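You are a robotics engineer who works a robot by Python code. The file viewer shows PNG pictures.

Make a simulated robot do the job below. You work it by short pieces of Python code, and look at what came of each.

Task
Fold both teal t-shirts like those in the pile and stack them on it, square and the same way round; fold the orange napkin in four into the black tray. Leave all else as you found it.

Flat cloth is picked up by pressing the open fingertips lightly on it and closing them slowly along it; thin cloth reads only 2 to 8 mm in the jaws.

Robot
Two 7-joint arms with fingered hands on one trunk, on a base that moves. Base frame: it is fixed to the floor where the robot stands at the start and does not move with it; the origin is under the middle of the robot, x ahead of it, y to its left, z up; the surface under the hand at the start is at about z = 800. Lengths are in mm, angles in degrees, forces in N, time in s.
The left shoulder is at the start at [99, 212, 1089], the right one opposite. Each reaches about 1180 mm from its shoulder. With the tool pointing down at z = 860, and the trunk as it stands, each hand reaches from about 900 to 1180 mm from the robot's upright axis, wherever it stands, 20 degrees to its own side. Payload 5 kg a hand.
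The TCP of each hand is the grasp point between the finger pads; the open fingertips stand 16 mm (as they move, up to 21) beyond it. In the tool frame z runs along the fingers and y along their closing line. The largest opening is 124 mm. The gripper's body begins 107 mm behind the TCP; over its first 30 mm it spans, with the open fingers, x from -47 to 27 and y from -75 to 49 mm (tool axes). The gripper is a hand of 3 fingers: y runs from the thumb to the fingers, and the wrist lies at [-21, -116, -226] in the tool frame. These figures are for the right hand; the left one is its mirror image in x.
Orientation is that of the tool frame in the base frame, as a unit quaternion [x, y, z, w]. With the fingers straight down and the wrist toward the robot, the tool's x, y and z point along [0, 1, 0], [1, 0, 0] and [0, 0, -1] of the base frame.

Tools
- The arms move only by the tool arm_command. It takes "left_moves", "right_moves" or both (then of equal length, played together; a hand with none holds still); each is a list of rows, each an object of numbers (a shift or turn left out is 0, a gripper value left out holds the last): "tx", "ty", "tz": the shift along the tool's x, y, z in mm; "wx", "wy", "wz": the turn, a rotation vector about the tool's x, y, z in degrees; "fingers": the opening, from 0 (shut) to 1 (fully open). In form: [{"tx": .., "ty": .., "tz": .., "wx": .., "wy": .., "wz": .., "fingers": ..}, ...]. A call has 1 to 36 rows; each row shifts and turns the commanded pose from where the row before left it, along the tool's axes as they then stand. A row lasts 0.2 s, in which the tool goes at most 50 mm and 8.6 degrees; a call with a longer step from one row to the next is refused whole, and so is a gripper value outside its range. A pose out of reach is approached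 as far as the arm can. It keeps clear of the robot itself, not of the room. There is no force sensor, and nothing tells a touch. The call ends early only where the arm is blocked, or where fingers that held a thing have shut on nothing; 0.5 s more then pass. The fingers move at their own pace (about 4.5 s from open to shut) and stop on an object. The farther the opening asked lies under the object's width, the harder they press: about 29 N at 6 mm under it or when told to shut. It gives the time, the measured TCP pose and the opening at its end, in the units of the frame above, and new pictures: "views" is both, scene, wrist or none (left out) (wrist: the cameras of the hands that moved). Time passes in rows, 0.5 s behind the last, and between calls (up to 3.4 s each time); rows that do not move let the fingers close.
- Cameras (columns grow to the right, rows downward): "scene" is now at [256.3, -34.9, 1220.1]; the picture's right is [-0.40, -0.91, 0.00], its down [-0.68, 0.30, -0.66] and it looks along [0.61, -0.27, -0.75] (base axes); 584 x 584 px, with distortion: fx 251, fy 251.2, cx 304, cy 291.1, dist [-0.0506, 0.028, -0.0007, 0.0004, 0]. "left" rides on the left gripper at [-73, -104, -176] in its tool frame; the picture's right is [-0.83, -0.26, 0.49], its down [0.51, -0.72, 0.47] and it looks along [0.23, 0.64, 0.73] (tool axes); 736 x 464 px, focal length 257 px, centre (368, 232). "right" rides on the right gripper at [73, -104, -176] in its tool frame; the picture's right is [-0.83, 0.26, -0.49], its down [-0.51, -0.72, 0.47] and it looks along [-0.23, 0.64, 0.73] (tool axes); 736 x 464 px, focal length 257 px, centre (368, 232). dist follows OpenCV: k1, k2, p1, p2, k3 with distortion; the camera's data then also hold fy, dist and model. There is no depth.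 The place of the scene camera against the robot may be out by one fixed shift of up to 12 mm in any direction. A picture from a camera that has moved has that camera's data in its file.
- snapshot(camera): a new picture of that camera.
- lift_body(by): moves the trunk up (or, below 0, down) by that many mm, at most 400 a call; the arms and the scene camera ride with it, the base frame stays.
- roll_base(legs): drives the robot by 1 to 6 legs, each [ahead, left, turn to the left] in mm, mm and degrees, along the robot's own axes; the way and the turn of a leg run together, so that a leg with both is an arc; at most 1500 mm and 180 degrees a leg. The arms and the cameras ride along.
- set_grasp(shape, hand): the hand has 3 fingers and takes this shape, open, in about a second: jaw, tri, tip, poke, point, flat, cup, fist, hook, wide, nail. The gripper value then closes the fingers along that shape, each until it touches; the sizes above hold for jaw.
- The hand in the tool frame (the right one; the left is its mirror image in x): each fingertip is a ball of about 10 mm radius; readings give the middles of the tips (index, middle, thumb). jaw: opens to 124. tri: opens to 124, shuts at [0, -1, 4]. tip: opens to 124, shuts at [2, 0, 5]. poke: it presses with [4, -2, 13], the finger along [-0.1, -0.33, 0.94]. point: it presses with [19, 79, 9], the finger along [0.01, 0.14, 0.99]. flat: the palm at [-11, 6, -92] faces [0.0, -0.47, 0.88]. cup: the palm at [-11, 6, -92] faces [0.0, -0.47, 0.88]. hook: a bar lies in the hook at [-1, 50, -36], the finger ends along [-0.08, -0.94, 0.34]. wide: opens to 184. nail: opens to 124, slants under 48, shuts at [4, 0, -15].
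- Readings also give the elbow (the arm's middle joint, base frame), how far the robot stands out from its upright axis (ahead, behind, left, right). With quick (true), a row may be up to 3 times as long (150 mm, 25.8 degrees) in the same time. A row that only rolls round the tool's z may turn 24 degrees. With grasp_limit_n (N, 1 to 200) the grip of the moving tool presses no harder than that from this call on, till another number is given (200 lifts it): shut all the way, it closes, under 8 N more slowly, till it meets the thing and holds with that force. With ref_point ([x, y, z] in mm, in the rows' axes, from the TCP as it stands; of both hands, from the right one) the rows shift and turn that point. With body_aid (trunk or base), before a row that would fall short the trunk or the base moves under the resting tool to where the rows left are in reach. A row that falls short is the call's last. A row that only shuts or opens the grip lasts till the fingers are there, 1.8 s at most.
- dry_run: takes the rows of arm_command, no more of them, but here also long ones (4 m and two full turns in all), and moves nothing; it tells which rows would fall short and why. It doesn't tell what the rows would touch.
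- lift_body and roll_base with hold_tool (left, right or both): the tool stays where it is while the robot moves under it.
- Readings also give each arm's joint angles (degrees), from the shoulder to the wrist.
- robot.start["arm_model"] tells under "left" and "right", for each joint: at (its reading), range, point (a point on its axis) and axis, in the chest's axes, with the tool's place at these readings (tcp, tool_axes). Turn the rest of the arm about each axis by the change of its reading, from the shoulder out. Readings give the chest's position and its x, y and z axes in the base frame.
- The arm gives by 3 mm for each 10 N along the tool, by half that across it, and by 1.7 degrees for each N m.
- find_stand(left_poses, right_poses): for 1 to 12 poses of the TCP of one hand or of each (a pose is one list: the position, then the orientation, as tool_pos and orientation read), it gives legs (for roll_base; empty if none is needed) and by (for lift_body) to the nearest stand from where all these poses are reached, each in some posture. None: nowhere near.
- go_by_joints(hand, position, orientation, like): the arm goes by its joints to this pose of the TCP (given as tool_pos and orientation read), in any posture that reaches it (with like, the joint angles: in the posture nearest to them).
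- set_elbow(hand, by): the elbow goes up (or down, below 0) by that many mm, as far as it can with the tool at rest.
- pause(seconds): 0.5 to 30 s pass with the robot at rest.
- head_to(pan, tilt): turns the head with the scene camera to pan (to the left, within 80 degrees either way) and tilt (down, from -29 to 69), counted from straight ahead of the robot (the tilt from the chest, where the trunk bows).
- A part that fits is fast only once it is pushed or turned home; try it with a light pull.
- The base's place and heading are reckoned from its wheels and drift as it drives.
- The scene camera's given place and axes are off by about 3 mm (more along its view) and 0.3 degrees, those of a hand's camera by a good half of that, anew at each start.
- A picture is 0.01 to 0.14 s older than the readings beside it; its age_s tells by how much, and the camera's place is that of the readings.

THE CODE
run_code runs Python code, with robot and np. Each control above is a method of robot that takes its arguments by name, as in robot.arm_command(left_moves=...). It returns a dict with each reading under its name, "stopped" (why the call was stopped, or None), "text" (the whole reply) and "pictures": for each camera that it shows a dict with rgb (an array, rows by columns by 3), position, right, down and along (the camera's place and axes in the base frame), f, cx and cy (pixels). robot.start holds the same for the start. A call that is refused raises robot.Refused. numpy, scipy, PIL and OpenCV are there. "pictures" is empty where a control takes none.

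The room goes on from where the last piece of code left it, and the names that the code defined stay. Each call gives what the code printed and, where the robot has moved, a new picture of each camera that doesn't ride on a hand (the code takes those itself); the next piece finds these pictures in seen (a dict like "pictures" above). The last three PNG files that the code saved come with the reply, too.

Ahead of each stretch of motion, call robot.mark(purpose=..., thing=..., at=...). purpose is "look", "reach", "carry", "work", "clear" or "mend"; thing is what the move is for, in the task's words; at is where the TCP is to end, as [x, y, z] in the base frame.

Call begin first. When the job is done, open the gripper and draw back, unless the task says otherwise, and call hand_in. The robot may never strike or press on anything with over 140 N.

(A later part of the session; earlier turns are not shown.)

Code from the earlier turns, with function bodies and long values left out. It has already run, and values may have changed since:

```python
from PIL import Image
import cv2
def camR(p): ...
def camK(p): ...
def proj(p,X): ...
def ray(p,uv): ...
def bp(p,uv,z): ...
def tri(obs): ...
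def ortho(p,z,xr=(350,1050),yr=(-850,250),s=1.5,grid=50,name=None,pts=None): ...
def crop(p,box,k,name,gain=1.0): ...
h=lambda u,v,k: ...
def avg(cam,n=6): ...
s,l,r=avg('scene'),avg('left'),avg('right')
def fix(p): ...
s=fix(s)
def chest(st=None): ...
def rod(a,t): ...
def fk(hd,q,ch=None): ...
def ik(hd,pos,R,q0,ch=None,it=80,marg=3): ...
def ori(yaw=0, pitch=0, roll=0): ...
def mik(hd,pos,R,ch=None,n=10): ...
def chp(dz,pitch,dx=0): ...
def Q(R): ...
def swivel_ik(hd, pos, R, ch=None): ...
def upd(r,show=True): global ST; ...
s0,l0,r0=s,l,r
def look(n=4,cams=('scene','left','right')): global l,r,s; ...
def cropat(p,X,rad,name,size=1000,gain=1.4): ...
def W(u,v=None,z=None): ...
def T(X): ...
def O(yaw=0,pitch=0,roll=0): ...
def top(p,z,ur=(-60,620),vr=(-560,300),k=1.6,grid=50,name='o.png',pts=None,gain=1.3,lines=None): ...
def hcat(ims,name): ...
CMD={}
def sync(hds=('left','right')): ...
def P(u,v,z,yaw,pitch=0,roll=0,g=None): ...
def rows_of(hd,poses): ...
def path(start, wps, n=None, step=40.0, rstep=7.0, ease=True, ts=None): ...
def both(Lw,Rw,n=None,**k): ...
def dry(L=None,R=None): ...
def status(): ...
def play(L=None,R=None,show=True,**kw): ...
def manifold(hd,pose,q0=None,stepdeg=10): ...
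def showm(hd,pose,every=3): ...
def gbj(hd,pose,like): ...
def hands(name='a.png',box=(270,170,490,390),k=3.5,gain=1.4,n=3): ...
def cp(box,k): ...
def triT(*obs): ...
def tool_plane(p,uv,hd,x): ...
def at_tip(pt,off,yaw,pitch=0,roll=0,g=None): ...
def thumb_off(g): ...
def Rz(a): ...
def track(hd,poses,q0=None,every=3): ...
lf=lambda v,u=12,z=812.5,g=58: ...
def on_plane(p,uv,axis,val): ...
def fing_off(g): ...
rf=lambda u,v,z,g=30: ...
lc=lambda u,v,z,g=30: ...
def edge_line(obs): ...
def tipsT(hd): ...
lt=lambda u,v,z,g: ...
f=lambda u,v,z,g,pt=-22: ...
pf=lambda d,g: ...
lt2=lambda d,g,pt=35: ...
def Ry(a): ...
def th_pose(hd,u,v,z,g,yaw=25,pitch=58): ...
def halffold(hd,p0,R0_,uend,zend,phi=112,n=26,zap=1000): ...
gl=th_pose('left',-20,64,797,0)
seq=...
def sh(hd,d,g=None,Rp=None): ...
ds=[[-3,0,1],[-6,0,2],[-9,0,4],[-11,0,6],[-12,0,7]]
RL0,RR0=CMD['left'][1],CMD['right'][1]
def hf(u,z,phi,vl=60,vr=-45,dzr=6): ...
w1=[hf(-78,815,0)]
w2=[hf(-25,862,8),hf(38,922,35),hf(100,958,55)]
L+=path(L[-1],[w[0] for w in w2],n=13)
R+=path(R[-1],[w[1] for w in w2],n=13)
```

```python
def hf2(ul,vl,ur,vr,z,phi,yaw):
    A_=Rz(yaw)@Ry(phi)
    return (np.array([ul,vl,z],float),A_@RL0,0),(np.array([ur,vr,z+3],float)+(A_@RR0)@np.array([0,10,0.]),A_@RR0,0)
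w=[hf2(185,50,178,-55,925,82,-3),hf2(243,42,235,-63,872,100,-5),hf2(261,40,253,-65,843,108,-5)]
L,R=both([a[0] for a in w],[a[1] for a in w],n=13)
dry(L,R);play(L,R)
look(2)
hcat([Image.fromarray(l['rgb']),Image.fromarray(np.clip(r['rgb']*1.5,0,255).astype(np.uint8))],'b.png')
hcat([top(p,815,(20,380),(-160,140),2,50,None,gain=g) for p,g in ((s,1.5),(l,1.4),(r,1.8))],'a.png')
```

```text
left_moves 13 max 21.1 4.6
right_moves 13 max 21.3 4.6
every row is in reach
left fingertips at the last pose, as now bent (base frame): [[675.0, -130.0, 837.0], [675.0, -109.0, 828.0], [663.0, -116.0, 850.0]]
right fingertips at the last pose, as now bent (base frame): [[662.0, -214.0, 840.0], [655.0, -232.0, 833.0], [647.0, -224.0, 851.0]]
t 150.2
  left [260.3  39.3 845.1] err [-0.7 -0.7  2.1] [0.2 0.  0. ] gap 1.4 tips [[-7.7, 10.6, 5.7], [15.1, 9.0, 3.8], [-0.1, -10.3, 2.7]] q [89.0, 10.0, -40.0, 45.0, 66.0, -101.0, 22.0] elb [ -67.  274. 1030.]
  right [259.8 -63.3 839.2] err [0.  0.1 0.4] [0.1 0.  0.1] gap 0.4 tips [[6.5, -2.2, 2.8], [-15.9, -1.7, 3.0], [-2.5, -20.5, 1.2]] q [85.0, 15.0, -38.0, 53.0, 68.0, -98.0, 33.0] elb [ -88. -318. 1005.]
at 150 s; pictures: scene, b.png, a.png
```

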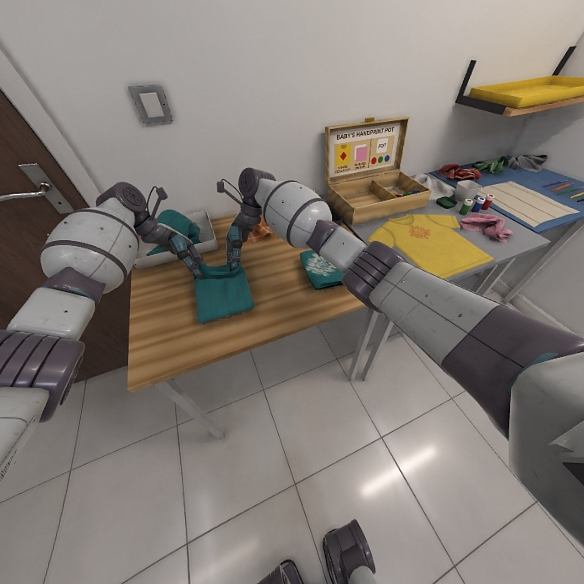

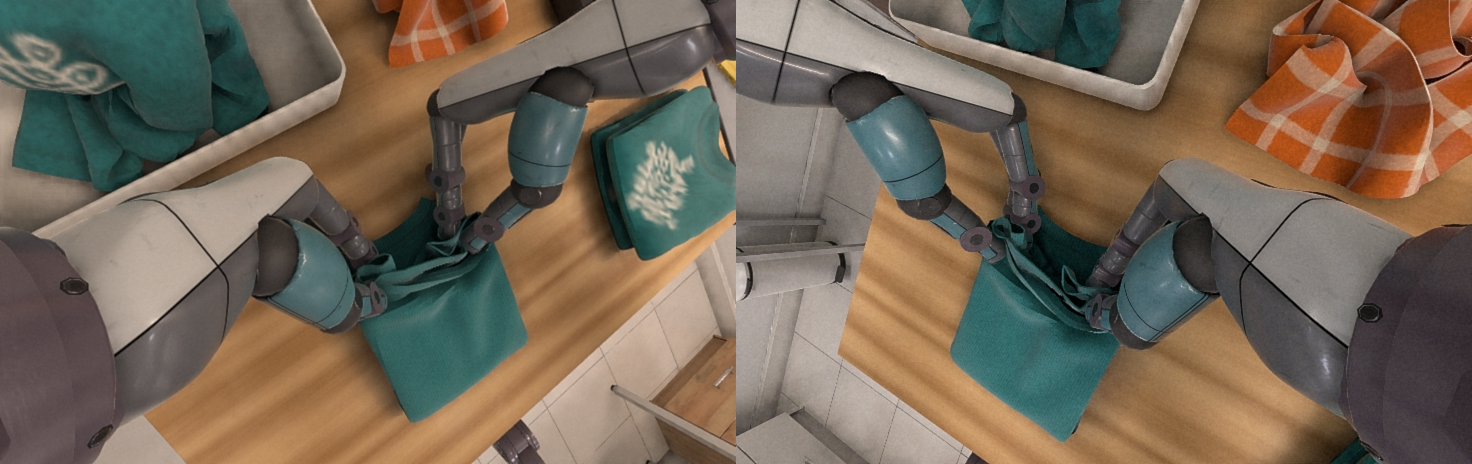

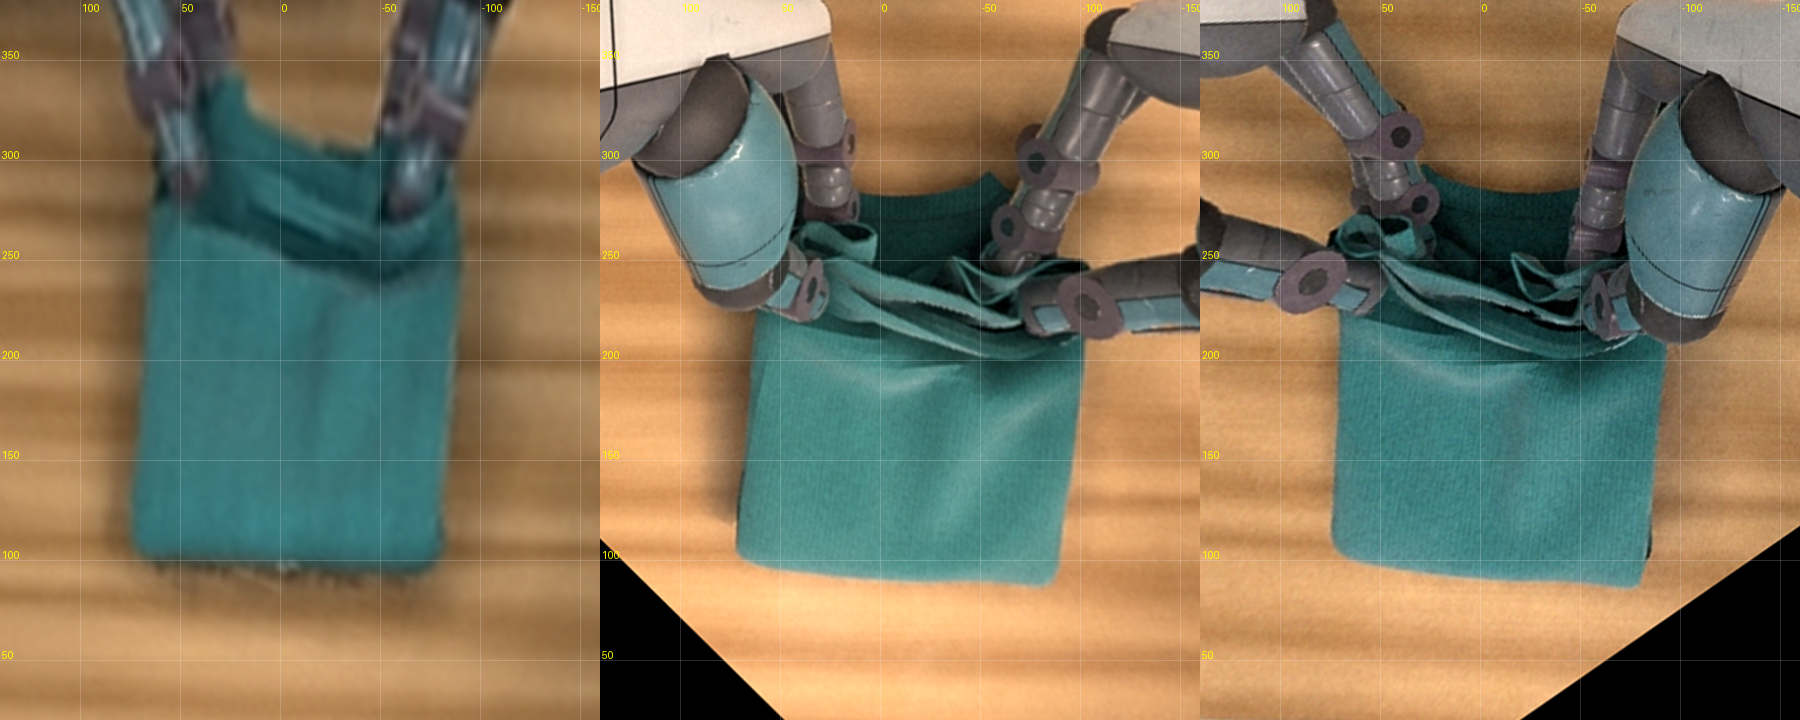

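```python
l_a,r_a=l,r
robot.mark(purpose='clear',thing='hem of the halved teal t-shirt',at=W(310,40,900).round().tolist())
def rel(hd,R0_,du,zt,phi,g,base):
    Rm=Rz(-5)@Ry(phi)@R0_;return (base+Rz(-5)@np.array([du,0,0])+np.array([0,0,zt-base[2]])-Rm@np.array([0,-(g/2+11),4]),Rm,g)
tl=tipsT('left')[2];tr=tipsT('right')[2];print(tl,tr)
seq=[(-3,855,108,8),(-5,858,106,14),(-5,860,103,18),(-2,859,98,20),(6,855,92,20),(15,850,86,20),(25,847,80,20),(36,845,75,20),(46,847,70,20),(52,858,66,20),(54,880,62,20),(50,905,58,20)]
L=[rel('left',RL0,du,z,ph,g,tl) for du,z,ph,g in seq];R=[rel('right',RR0,du+4,z+2,ph,g,tr) for du,z,ph,g in seq]
print([x[0].round() for x in L[:2]],[x[0].round() for x in R[:2]])
play(L,R)
look(2)
hcat([Image.fromarray(l['rgb']),Image.fromarray(np.clip(r['rgb']*1.5,0,255).astype(np.uint8))],'b.png')
hcat([top(p,815,(20,380),(-160,140),2,50,None,gain=g) for p,g in ((s,1.5),(l,1.4),(r,1.8))],'a.png')
```

```text
[251.71645667  41.25791782 851.02144026] [244.57983069 -68.45159805 852.24569435]
[array([261.,  38., 846.]), array([262.,  38., 848.])] [array([259., -68., 848.]), array([259., -67., 850.])]
t 153.2
  left [321.4  31.3 910.8] err [-0.3 -0.6  1.2] [ 0.2 -0.  -0.2] gap 20.7 tips [[-8.6, 20.0, 4.7], [15.9, 19.9, 4.1], [0.5, -20.8, 4.1]] q [78.0, 22.0, -38.0, 81.0, 53.0, -68.0, 22.0] elb [-131.  372.  969.]
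  right [319.5 -72.5 911.7] err [ 0.3 -0.8  0.1] [-0.  -0.1  0.1] gap 20.7 tips [[7.6, 19.3, 4.9], [-16.6, 19.7, 4.7], [-0.1, -20.9, 3.6]] q [76.0, 26.0, -38.0, 87.0, 47.0, -68.0, 33.0] elb [-150. -404.  964.]
at 153 s; pictures: scene, b.png, a.png
```

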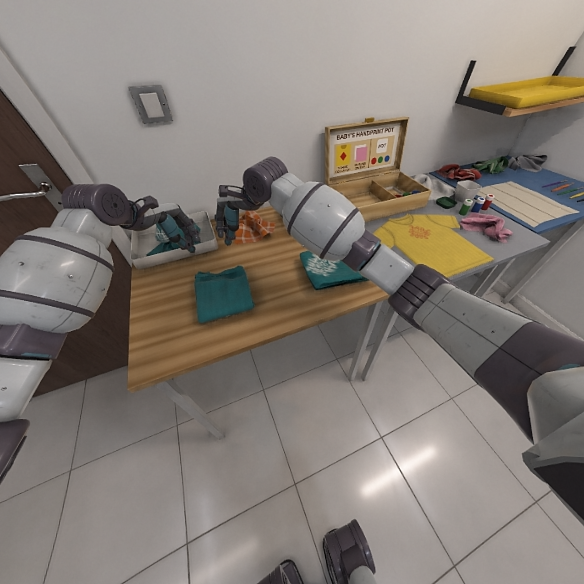

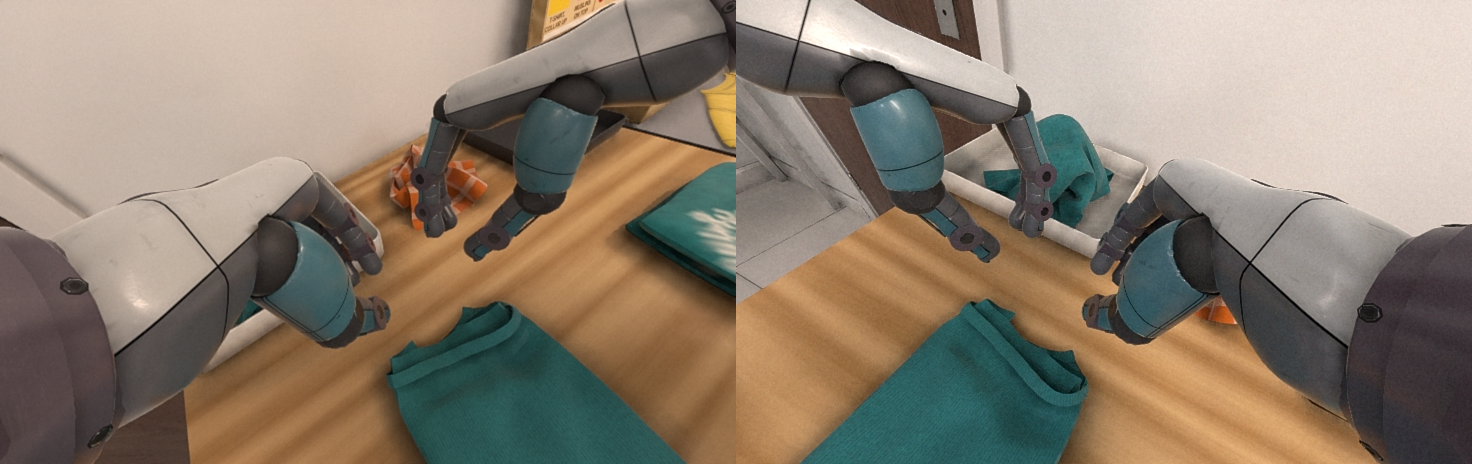

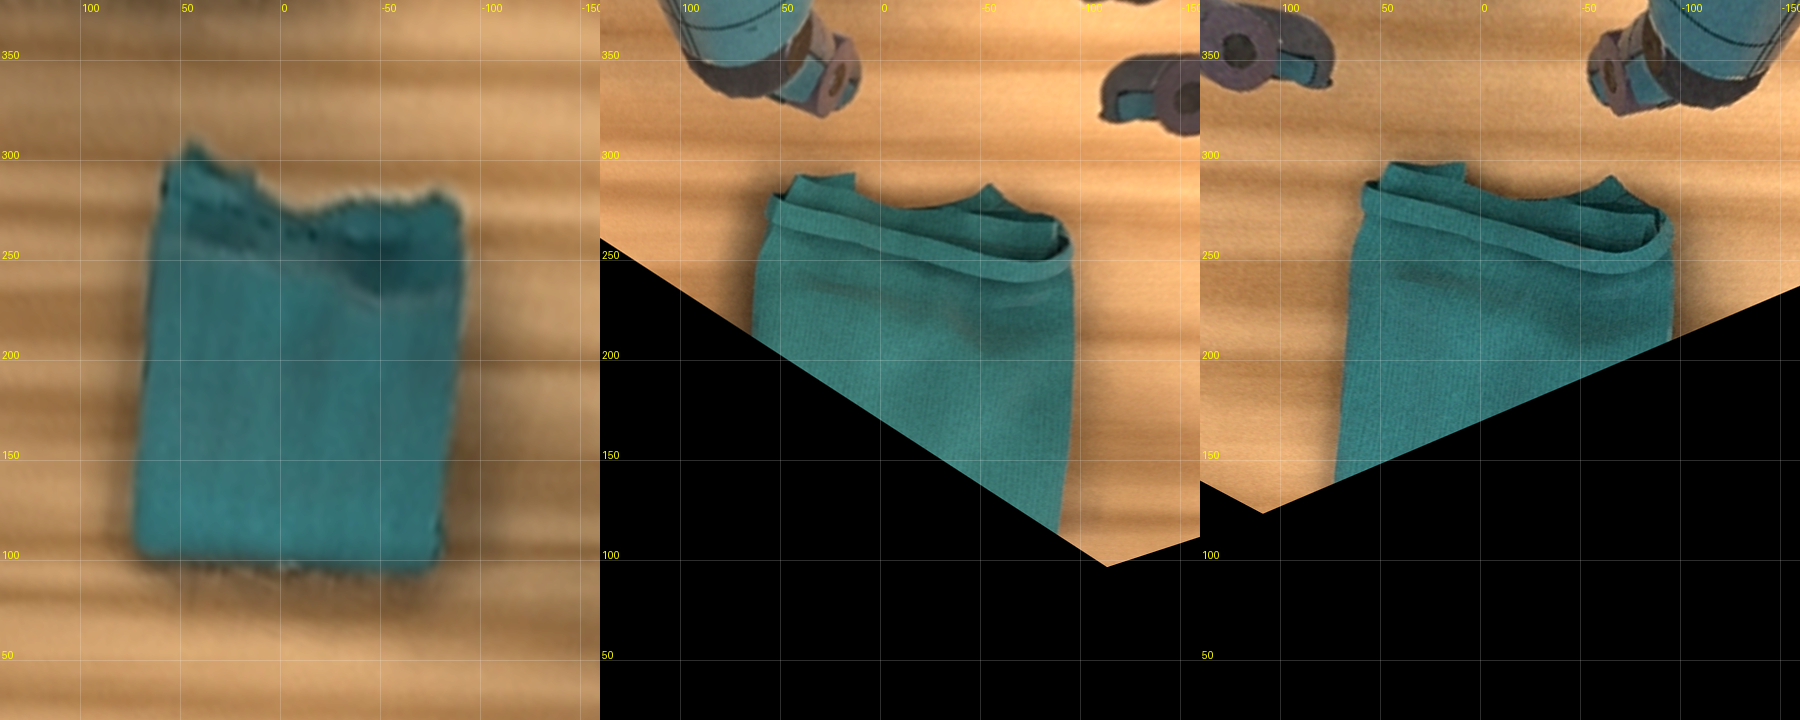

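```python
def stereo_h(pa,pb,u,v,zs=np.arange(795,880,1.),w=14):
    U,V=np.meshgrid(np.arange(u-w,u+w,.7),np.arange(v-w,v+w,.7));sc=[]
    for z in zs:
        X=W(np.stack([U,V,np.full_like(U,z)],-1));ims=[]
        for p in (pa,pb):
            uv=proj(p,X).astype(np.float32);g=cv2.remap(p['rgb'].astype(np.float32).mean(2),uv[...,0],uv[...,1],cv2.INTER_LINEAR);g=g-g.mean();ims.append(g/(np.linalg.norm(g)+1e-6))
        sc.append((ims[0]*ims[1]).sum())
    i=int(np.argmax(sc));return zs[i],round(sc[i],2)
for u,v in ((265,20),(255,-20),(248,-55),(230,10),(215,-50),(285,-55),(290,30)): print(u,v,stereo_h(l,r,u,v))
# pile outline from several earlier views
hcat([top(p,834,(40,320),(-520,-230),3,20,None,gain=g) for p,g in ((s0,1.6),(l_a,1.6))],'a.png')
for nm,pose in [('land',P(170,-440,1020,85,-15)),('end',P(178,-295,860,85,-60))]:
    print(nm);showm('right',pose,3)
```

```text
265 20 (np.float64(795.0), np.float32(0.26))
255 -20 (np.float64(795.0), np.float32(0.52))
248 -55 (np.float64(795.0), np.float32(0.55))
230 10 (np.float64(801.0), np.float32(0.78))
215 -50 (np.float64(822.0), np.float32(0.74))
285 -55 (np.float64(809.0), np.float32(0.74))
290 30 (np.float64(836.0), np.float32(0.6))
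land
    [154, 53, -143, 82, 138, -66, -78] m 4 elb [-231. -579. 1390.]
    [142, 59, -122, 82, 125, -73, -71] m 25 elb [-238. -605. 1327.]
    [127, 61, -99, 82, 115, -80, -66] m 34 elb [-240. -615. 1269.]
    [111, 61, -77, 82, 106, -88, -64] m 27 elb [-237. -614. 1213.]
    [97, 58, -54, 82, 96, -96, -62] m 18 elb [-228. -601. 1153.]
    [85, 51, -33, 82, 85, -107, -62] m 8 elb [-212. -569. 1088.]
end
    [137, 22, -144, 85, 103, -66, -33] m 2 elb [ -60. -368. 1354.]
    [127, 30, -126, 85, 89, -80, -32] m 21 elb [ -72. -428. 1284.]
    [115, 35, -106, 85, 76, -92, -33] m 23 elb [ -88. -460. 1204.]
    [102, 36, -85, 85, 64, -103, -37] m 12 elb [-105. -466. 1124.]
    [89, 33, -65, 85, 50, -113, -44] m 2 elb [-124. -448. 1046.]
at 153 s; pictures: a.png
```

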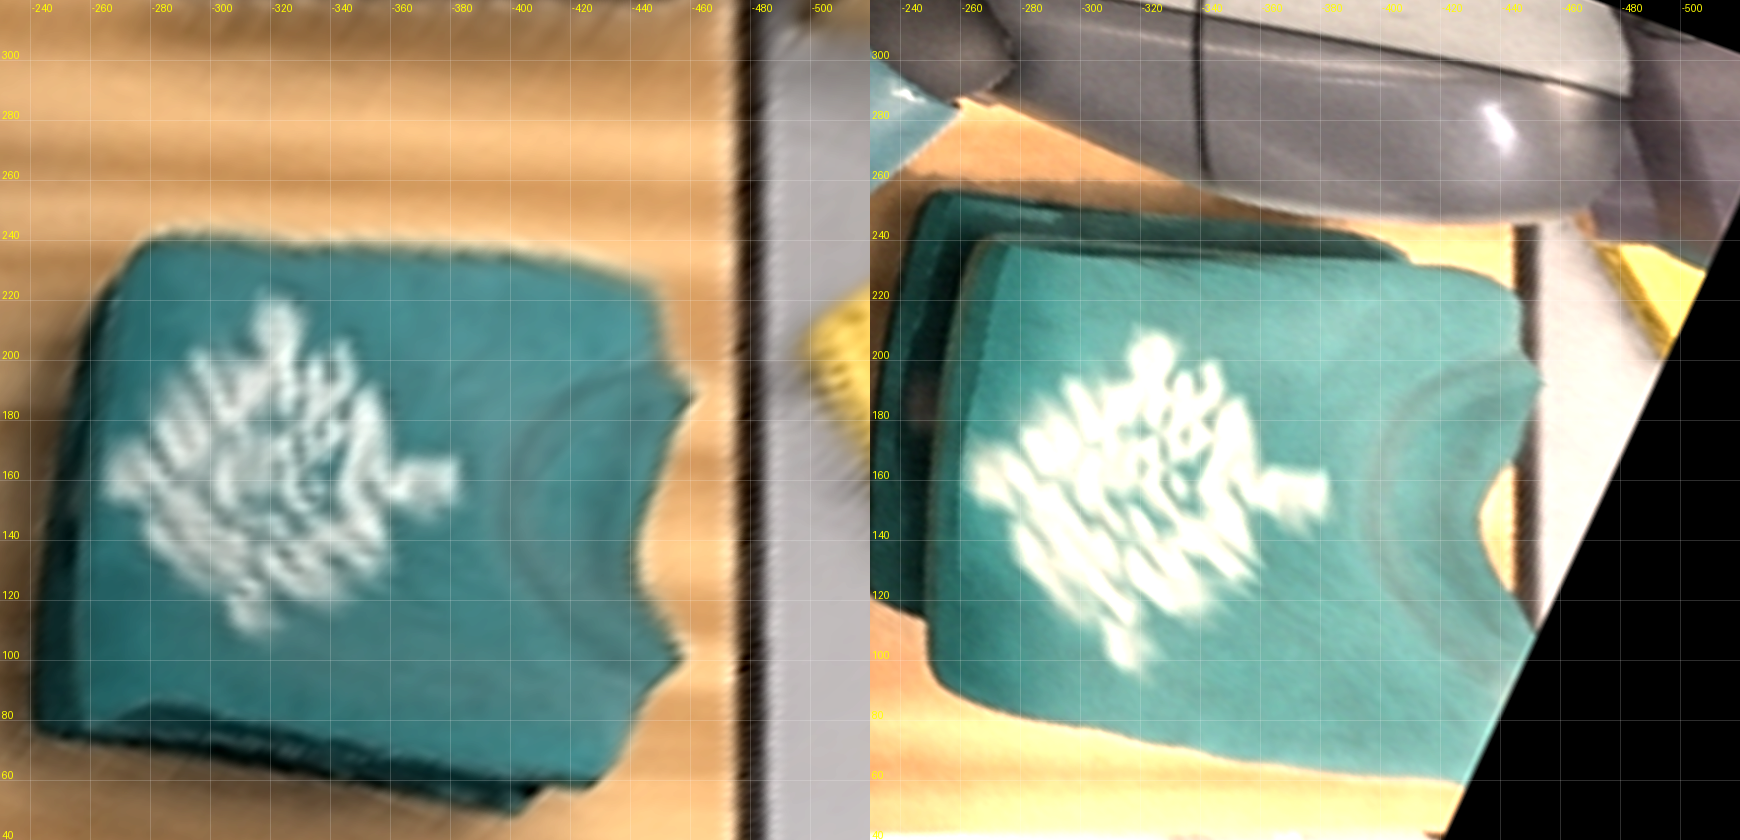

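```python
rt=lambda u,v,z,g,yaw=-4,pitch=58: at_tip([u,v,z],[0,-max(g/2+10,11)-(1 if g>6 else 0),4.5],yaw,pitch,g=g)
Rw=[P(200,-110,925,18,15,g=60),P(50,-60,905,8,40,g=60),rt(-30,-2,815,60),rt(-20,0,790,60)]
Lw=[P(290,50,925,-45,0,g=66),P(225,0,890,-90,0,g=66),P(215,-8,852,-94,0,g=66)]
n=24
L=path(CMD['left'],Lw,n,ts=[0,1.5,2.6,3.2]);R=path(CMD['right'],Rw,n)
print([int(np.linalg.norm(a[0]-b[0])) for a,b in zip(L,R)])
dry(L,R)
robot.mark(purpose='reach',thing='folded teal t-shirt',at=W(Rw[-1][0]).round().tolist())
play(L,R)
look(3)
hcat([Image.fromarray(l['rgb']),Image.fromarray(np.clip(r['rgb']*1.5,0,255).astype(np.uint8))],'b.png')
crop(r,(270,190,400,320),7,'a.png',2.0)
```

```text
[110, 124, 138, 152, 163, 174, 183, 191, 199, 206, 213, 219, 222, 221, 218, 215, 213, 214, 219, 225, 228, 228, 222, 218]
left_moves 24 max 14.8 5.8
right_moves 24 max 22.2 3.5
every row is in reach
left fingertips at the last pose, as now bent (base frame): [[610.0, -181.0, 848.0], [635.0, -184.0, 849.0], [625.0, -142.0, 849.0]]
right fingertips at the last pose, as now bent (base frame): [[422.0, -133.0, 841.0], [419.0, -157.0, 842.0], [399.0, -137.0, 807.0]]
t 158.6
  left [214.6  -8.5 853.3] err [-0.4 -0.5  1.3] [ 0.1  0.1 -0. ] gap 63.6 tips [[-9.2, 41.4, 4.8], [15.9, 43.5, 4.5], [0.4, -42.4, 4.1]] q [82.0, 20.0, -49.0, 77.0, 80.0, -83.0, -53.0] elb [-110.  355.  988.]
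  right [ -1.9  -1.  827.5] err [0.2 0.3 0.3] [-0.1 -0.1  0.1] gap 57.8 tips [[8.6, 39.7, 4.7], [-16.3, 39.7, 4.9], [0.0, -41.0, 3.8]] q [27.0, 24.0, -54.0, 124.0, -76.0, -63.0, 78.0] elb [-483. -380.  783.]
at 159 s; pictures: scene, b.png, a.png
```

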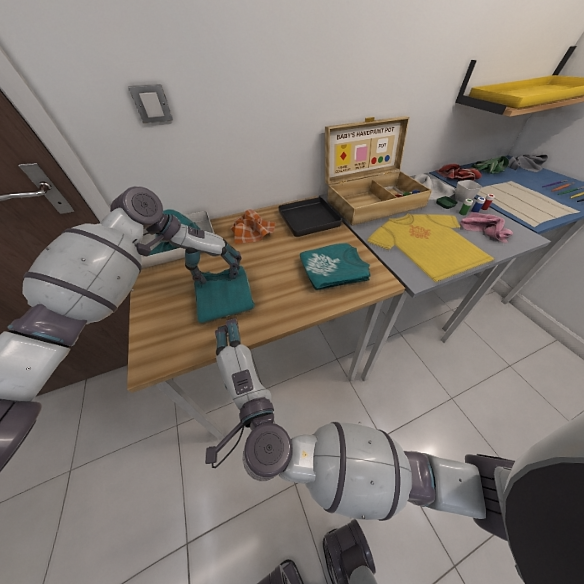

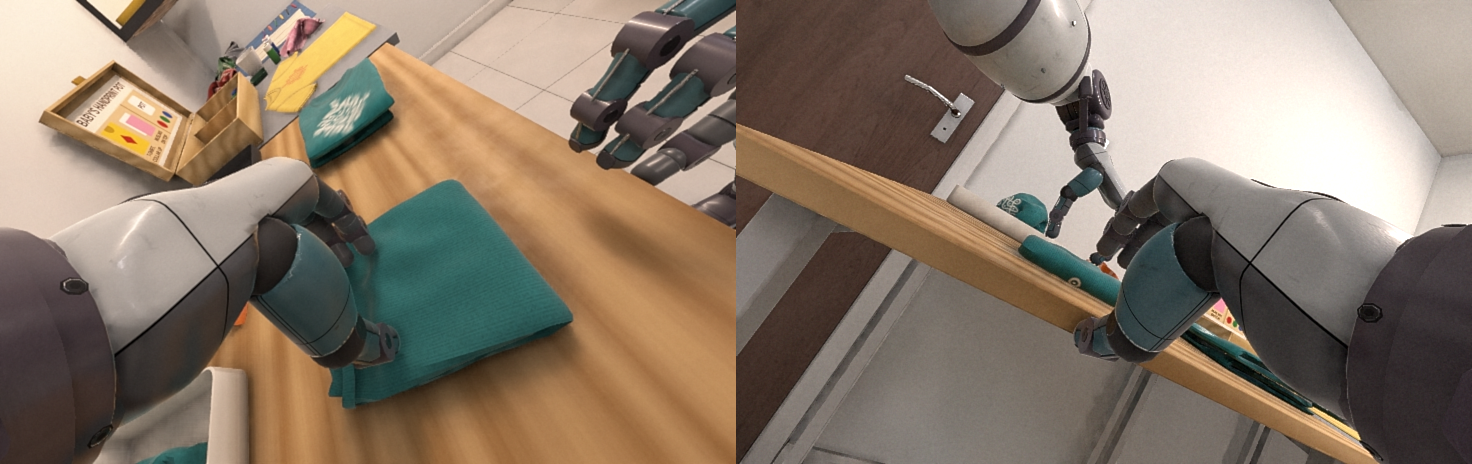

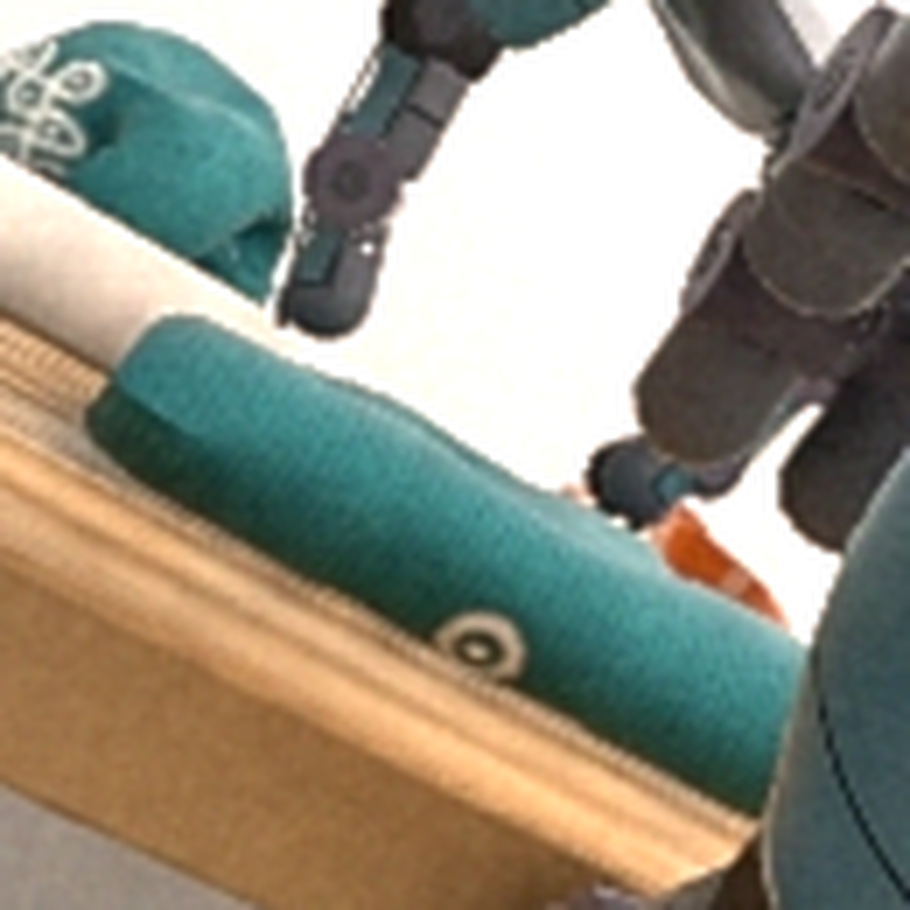

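```python
robot.mark(purpose='carry',thing='slide the folded teal t-shirt to the table edge',at=W(88,-5,827).round().tolist())
L=[P(215,-8,z,-94,g=66) for z in (843,834,828,826)]+path(P(215,-8,826,-94,g=66),[P(88,-6,826,-94,g=66)],n=10)
play(L)
look(3)
hcat([Image.fromarray(l['rgb']),Image.fromarray(np.clip(r['rgb']*1.5,0,255).astype(np.uint8))],'b.png')
hcat([top(p,815,(-80,240),(-160,140),2,50,None,gain=g) for p,g in ((s,1.5),(l,1.4))],'a.png')
```

```text
t 161.7
  left [ 88.   -6.1 827.2] err [ 0.  -0.1  1.2] [ 0.1  0.  -0. ] gap 66.6 tips [[-8.1, 42.2, 5.2], [15.9, 43.5, 4.5], [-0.8, -43.6, 4.7]] q [72.0, 29.0, -49.0, 100.0, 77.0, -80.0, -42.0] elb [-177.  418.  942.]
  right [ -1.9  -1.2 827.4] err [0.2 0.1 0.2] [-0.2 -0.   0.1] gap 57.8 tips [[8.6, 39.7, 4.7], [-16.3, 39.7, 4.9], [0.0, -41.0, 3.8]] q [27.0, 24.0, -54.0, 124.0, -76.0, -63.0, 78.0] elb [-484. -380.  784.]
at 162 s; pictures: scene, b.png, a.png
```

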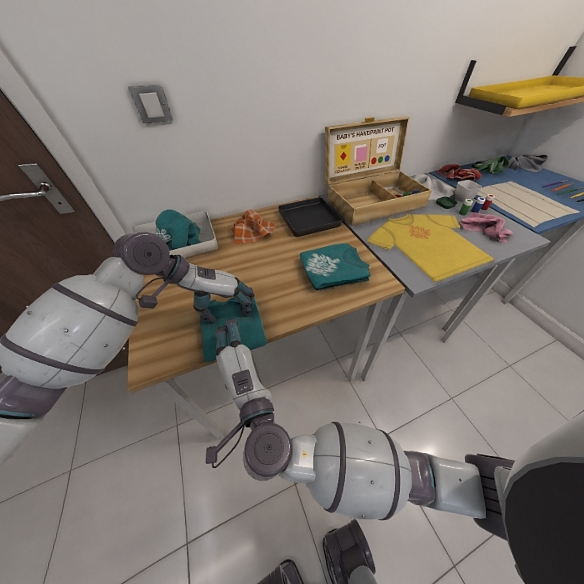

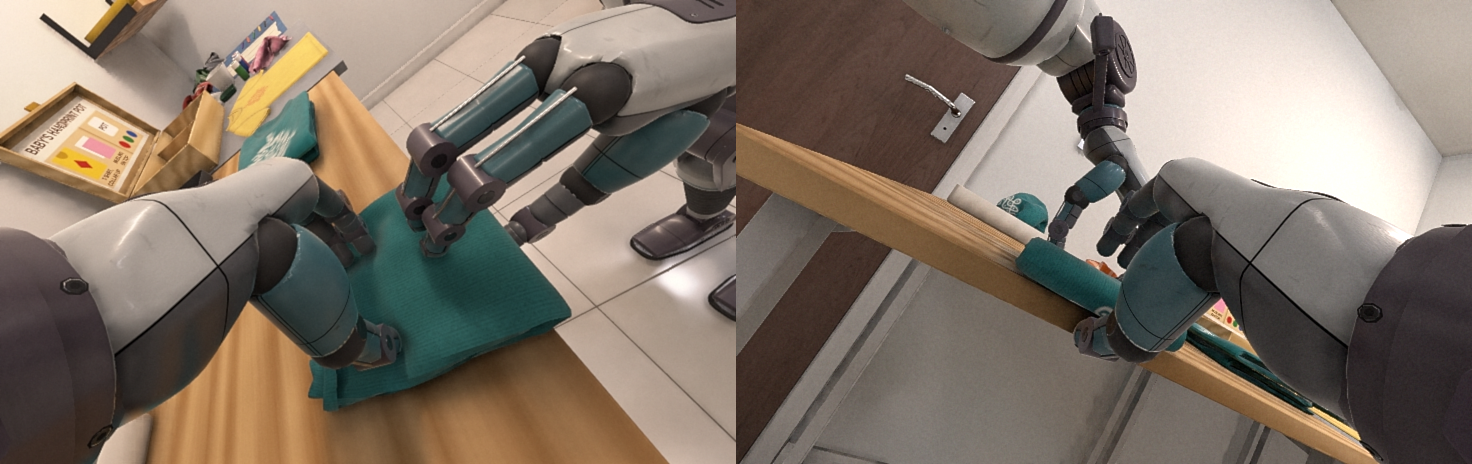

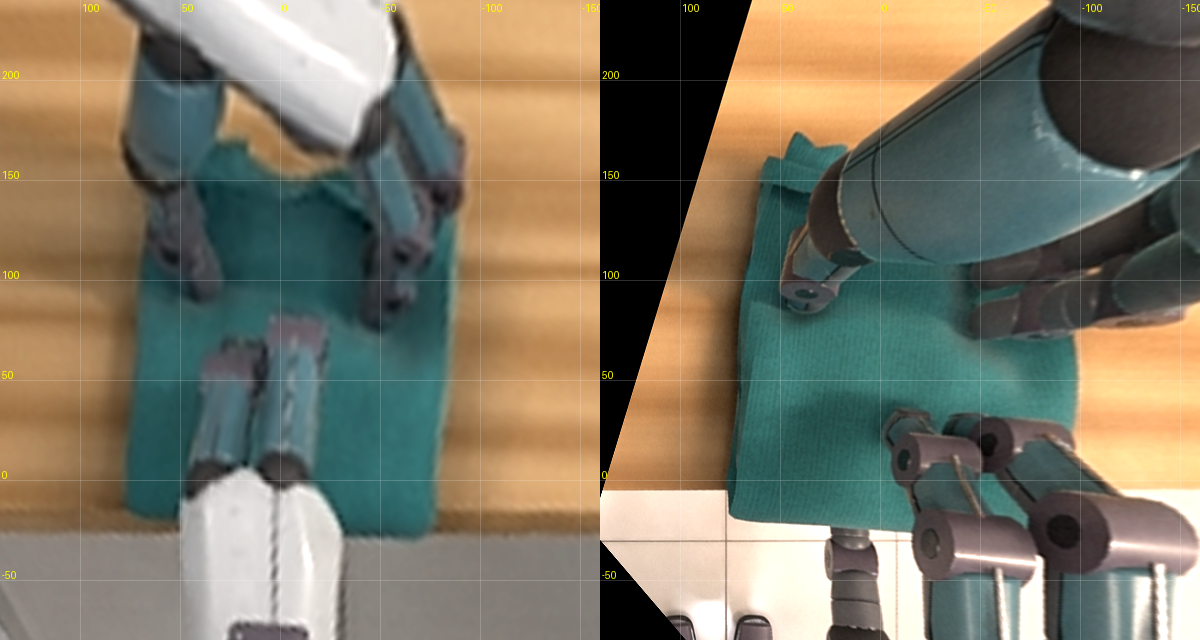

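```python
L=[P(u,-5.5,826,-94,g=66) for u in (84,78,74)]+[P(74,-5.5,826,-94,g=66)]*10+[P(75,-4,836,-94,g=66),P(80,5,856,-94,g=66),P(90,30,880,-92,g=66)]
R=[rt(-20,0,790,60)]*3+[rt(-21,1,z,g) for z,g in ((794,55),(798,50),(801,45),(802,40),(803,35),(803,30),(803,25),(803,20),(803,15),(803,10),(803,0),(803,0),(803,0))]
robot.mark(purpose='reach',thing='fold of the folded teal t-shirt',at=W(R[-1][0]).round().tolist())
play(L,R,grasp_limit_n=22)
look(3)
hcat([Image.fromarray(l['rgb']),Image.fromarray(np.clip(r['rgb']*1.5,0,255).astype(np.uint8))],'b.png')
hcat([top(p,815,(-80,240),(-160,140),2,50,None,gain=g) for p,g in ((s,1.5),(l,1.4))],'a.png')
```

```text
t 165.5
  left [ 89.2  30.2 881.5] err [-0.8  0.2  1.5] [ 0.   0.  -0.2] gap 66.5 tips [[-8.1, 42.2, 5.2], [15.9, 43.5, 4.5], [-0.4, -44.4, 3.9]] q [74.0, 32.0, -46.0, 103.0, 81.0, -83.0, -39.0] elb [-178.  445.  964.]
  right [-1.850e+01  6.000e-01  8.164e+02] err [ 0.5 -0.3  1.7] [-0.1 -0.2  0.2] gap 0.0 tips [[7.9, 11.8, 5.3], [-16.2, 9.6, 5.8], [-0.2, -12.5, 4.0]] q [25.0, 24.0, -55.0, 123.0, -79.0, -63.0, 80.0] elb [-498. -381.  784.]
at 166 s; pictures: scene, b.png, a.png
```

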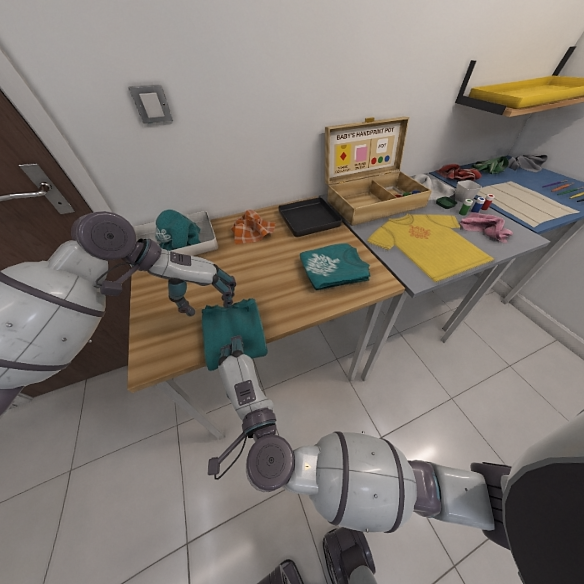

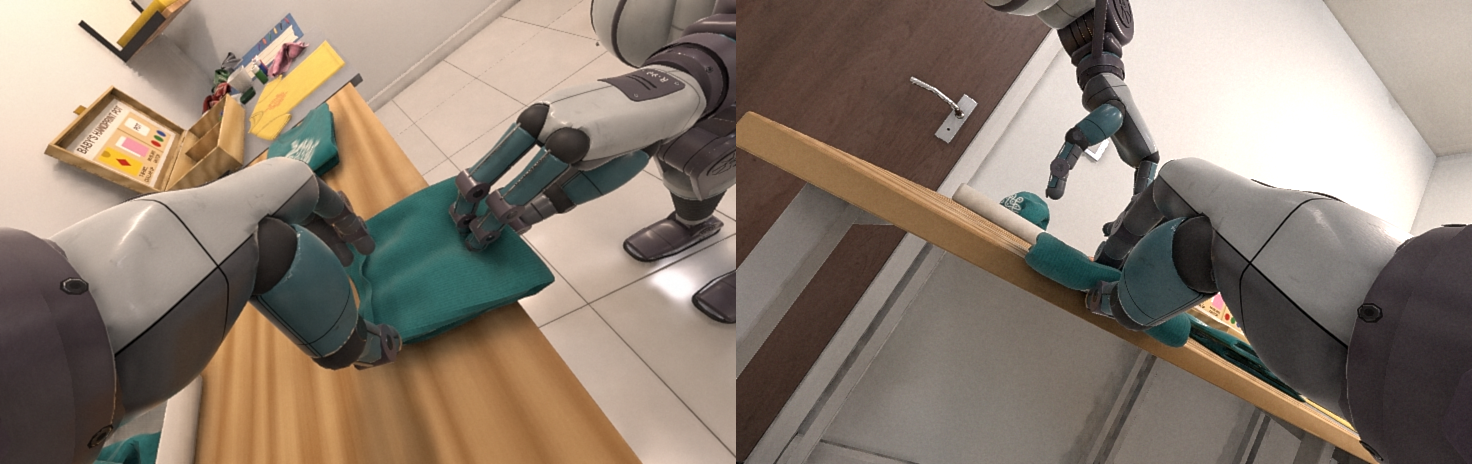

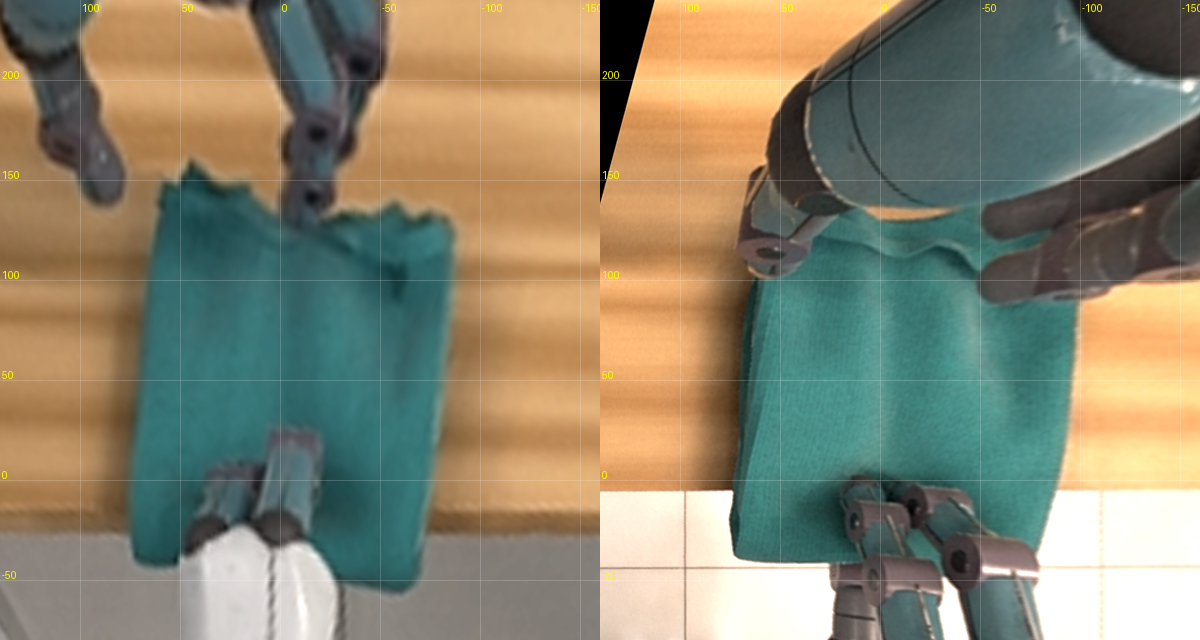

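```python
robot.mark(purpose='carry',thing='folded teal t-shirt to the pile',at=W(160,-297,862).round().tolist())
Rw=[P(-2,-2,870,-4,42),P(50,-6,945,-4,20),P(115,-20,1005,0,0),P(140,-200,1035,42,-8),P(143,-420,1025,84.5,-25)]
R=path(CMD['right'],Rw,n=34)
Lw=[P(100,130,915,-90,0,g=66),P(110,170,935,-85,5,g=66)]
L=path(CMD['left'],Lw,n=8)
L+=[L[-1]]*16+path(L[-1],[P(130,20,935,-75,15,g=66)],n=10)
print([int(np.linalg.norm(a[0]-b[0])) for a,b in zip(L,R)])
dry(L,R)
play(L,R)
look(3)
hcat([Image.fromarray(l['rgb']),Image.fromarray(np.clip(r['rgb']*1.5,0,255).astype(np.uint8))],'b.png')
cropat(s,W(150,-420,900),170,'a.png',gain=1.7,size=800)
```

```text
[130, 132, 139, 148, 161, 174, 186, 189, 186, 185, 186, 191, 197, 204, 215, 230, 248, 269, 291, 314, 337, 360, 381, 400, 414, 418, 422, 426, 430, 434, 438, 443, 447, 449]
left_moves 34 max 23.2 3.2
right_moves 34 max 23.8 4.5
every row is in reach
left fingertips at the last pose, as now bent (base frame): [[540.0, -171.0, 942.0], [563.0, -167.0, 943.0], [532.0, -87.0, 922.0]]
right fingertips at the last pose, as now bent (base frame): [[512.0, -559.0, 1015.0], [535.0, -564.0, 1016.0], [517.0, -579.0, 1027.0]]
t 173.2
  left [130.3  20.  936. ] err [ 0.3 -0.   1. ] [-0.   0.2 -0.2] gap 66.2 tips [[-8.1, 42.2, 5.2], [15.9, 43.5, 4.5], [-0.4, -44.4, 3.9]] q [71.0, 34.0, -38.0, 105.0, 80.0, -69.0, -28.0] elb [-199.  460.  952.]
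  right [ 143.7 -420.3 1024.8] err [ 0.7 -0.3 -0.2] [ 0.1  0.  -0.1] gap 0.0 tips [[9.9, 8.4, 5.6], [-15.0, 5.8, 4.7], [0.8, -11.8, 4.4]] q [92.0, 55.0, -46.0, 91.0, 85.0, -104.0, -54.0] elb [-221. -590. 1126.]
a.png (289, 177, 417, 305) 6.25
at 175 s; pictures: scene, b.png, a.png
```

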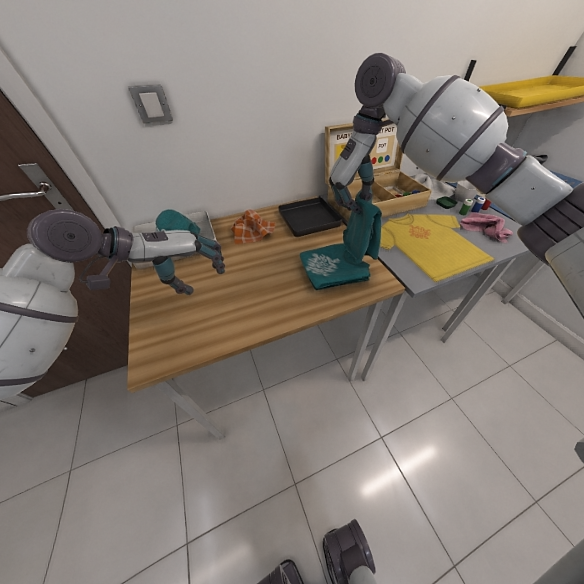

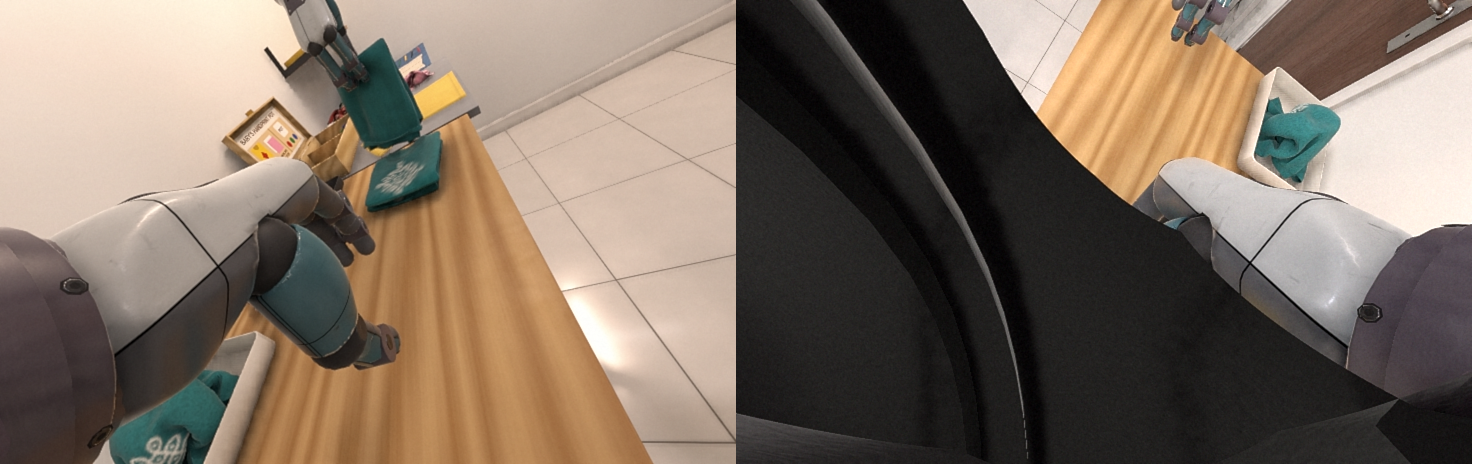

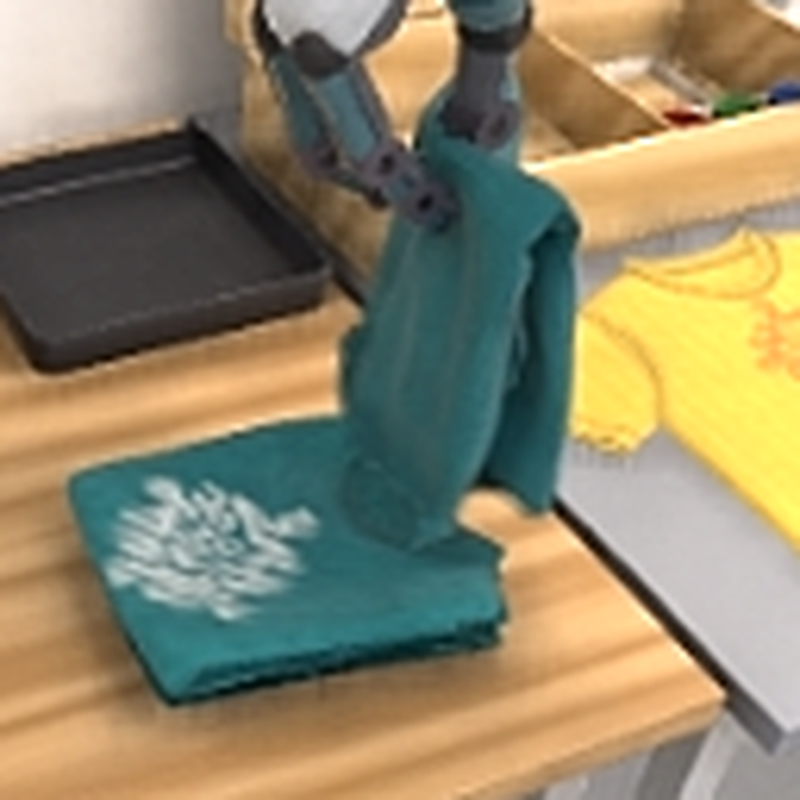

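```python
look(4,('scene','left'))
b1=cropat(l,W(150,-420,920),130,'a.png',gain=1.7,size=900)
B=cp((289,177),6.25)
print('hem near corner u=70',on_plane(s,B(415,550),0,70),'chest near corner',on_plane(s,B(540,515),0,70),'fold near',on_plane(s,B(570,215),0,70))
```

```text
a.png (316, 52, 450, 186) 6.7164179104477615
hem near corner u=70 [  70.  -377.5  886.1] chest near corner [  70.  -446.4  882.9] fold near [  70.  -419.9 1045.3]
at 177 s; pictures: a.png
```

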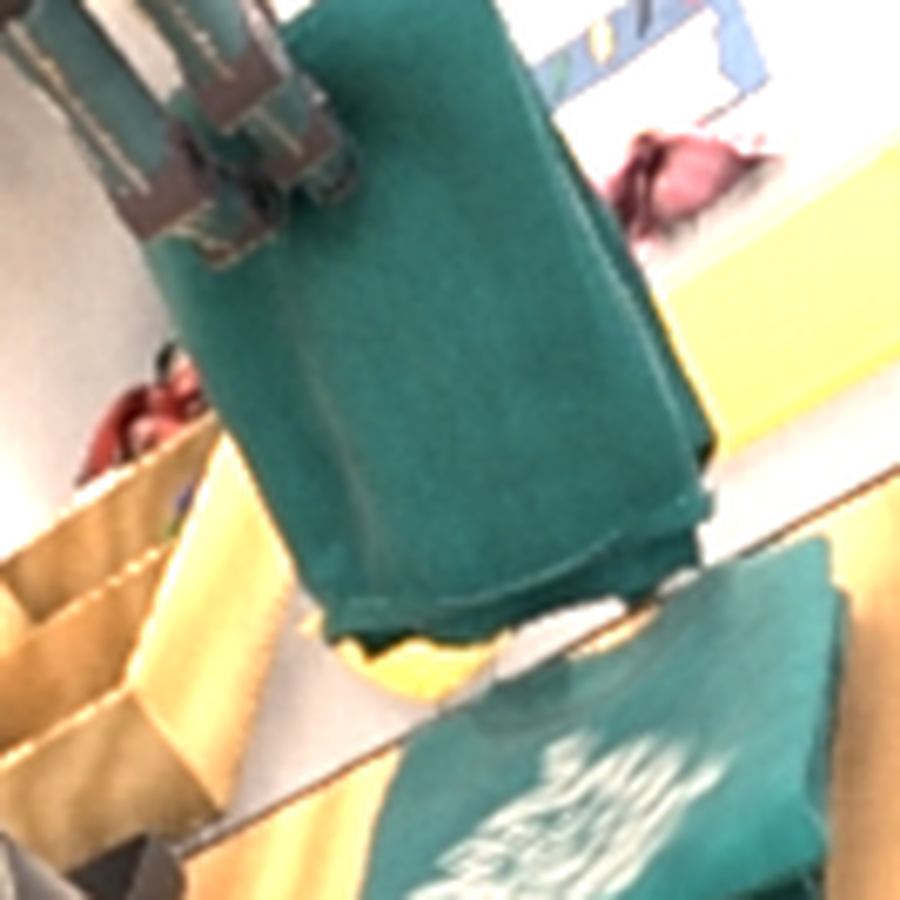

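```python
ax=np.array([np.cos(np.radians(84.5)),np.sin(np.radians(84.5))])
G=np.array([159.,-298.])
def lay(d,z,pt): q=G+ax*d;return P(q[0],q[1],z,84.5,pt,g=0)
Rw1=[lay(-178,1008,-35),lay(-176,985,-38)]
Rw2=[lay(-140,968,-42),lay(-95,945,-48),lay(-50,912,-54),lay(-15,880,-58),lay(0,864,-60)]
R1=path(CMD['right'],Rw1,n=7);R2=path(R1[-1],Rw2,n=16)
dry(R=R1+R2)
q=track('right',R1+R2)
```

```text
right_moves 23 max 18.8 2.5
every row is in reach
right fingertips at the last pose, as now bent (base frame): [[535.0, -445.0, 854.0], [559.0, -451.0, 857.0], [542.0, -456.0, 873.0]]
0 True [93, 56, -49, 91, 86, -104, -55] m 11 elb [-225. -595. 1136.] wr [ 164. -437. 1278.]
3 True [98, 59, -58, 89, 83, -103, -57] m 12 elb [-234. -607. 1159.] wr [ 166. -449. 1265.]
6 True [100, 59, -65, 91, 80, -100, -56] m 14 elb [-232. -606. 1166.] wr [ 168. -428. 1234.]
9 True [103, 57, -72, 92, 79, -99, -52] m 15 elb [-214. -595. 1172.] wr [ 172. -383. 1216.]
12 True [106, 53, -78, 93, 76, -99, -46] m 15 elb [-186. -573. 1176.] wr [ 178. -321. 1190.]
15 True [108, 49, -85, 93, 74, -99, -41] m 16 elb [-158. -547. 1178.] wr [ 183. -265. 1158.]
18 True [109, 44, -91, 91, 73, -98, -36] m 16 elb [-130. -516. 1177.] wr [ 188. -214. 1121.]
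21 True [110, 39, -96, 89, 72, -98, -33] m 17 elb [-106. -484. 1174.] wr [ 193. -169. 1083.]
22 True [110, 38, -97, 89, 72, -97, -32] m 17 elb [-102. -478. 1175.] wr [ 193. -163. 1077.]
at 177 s; pictures: scene
```

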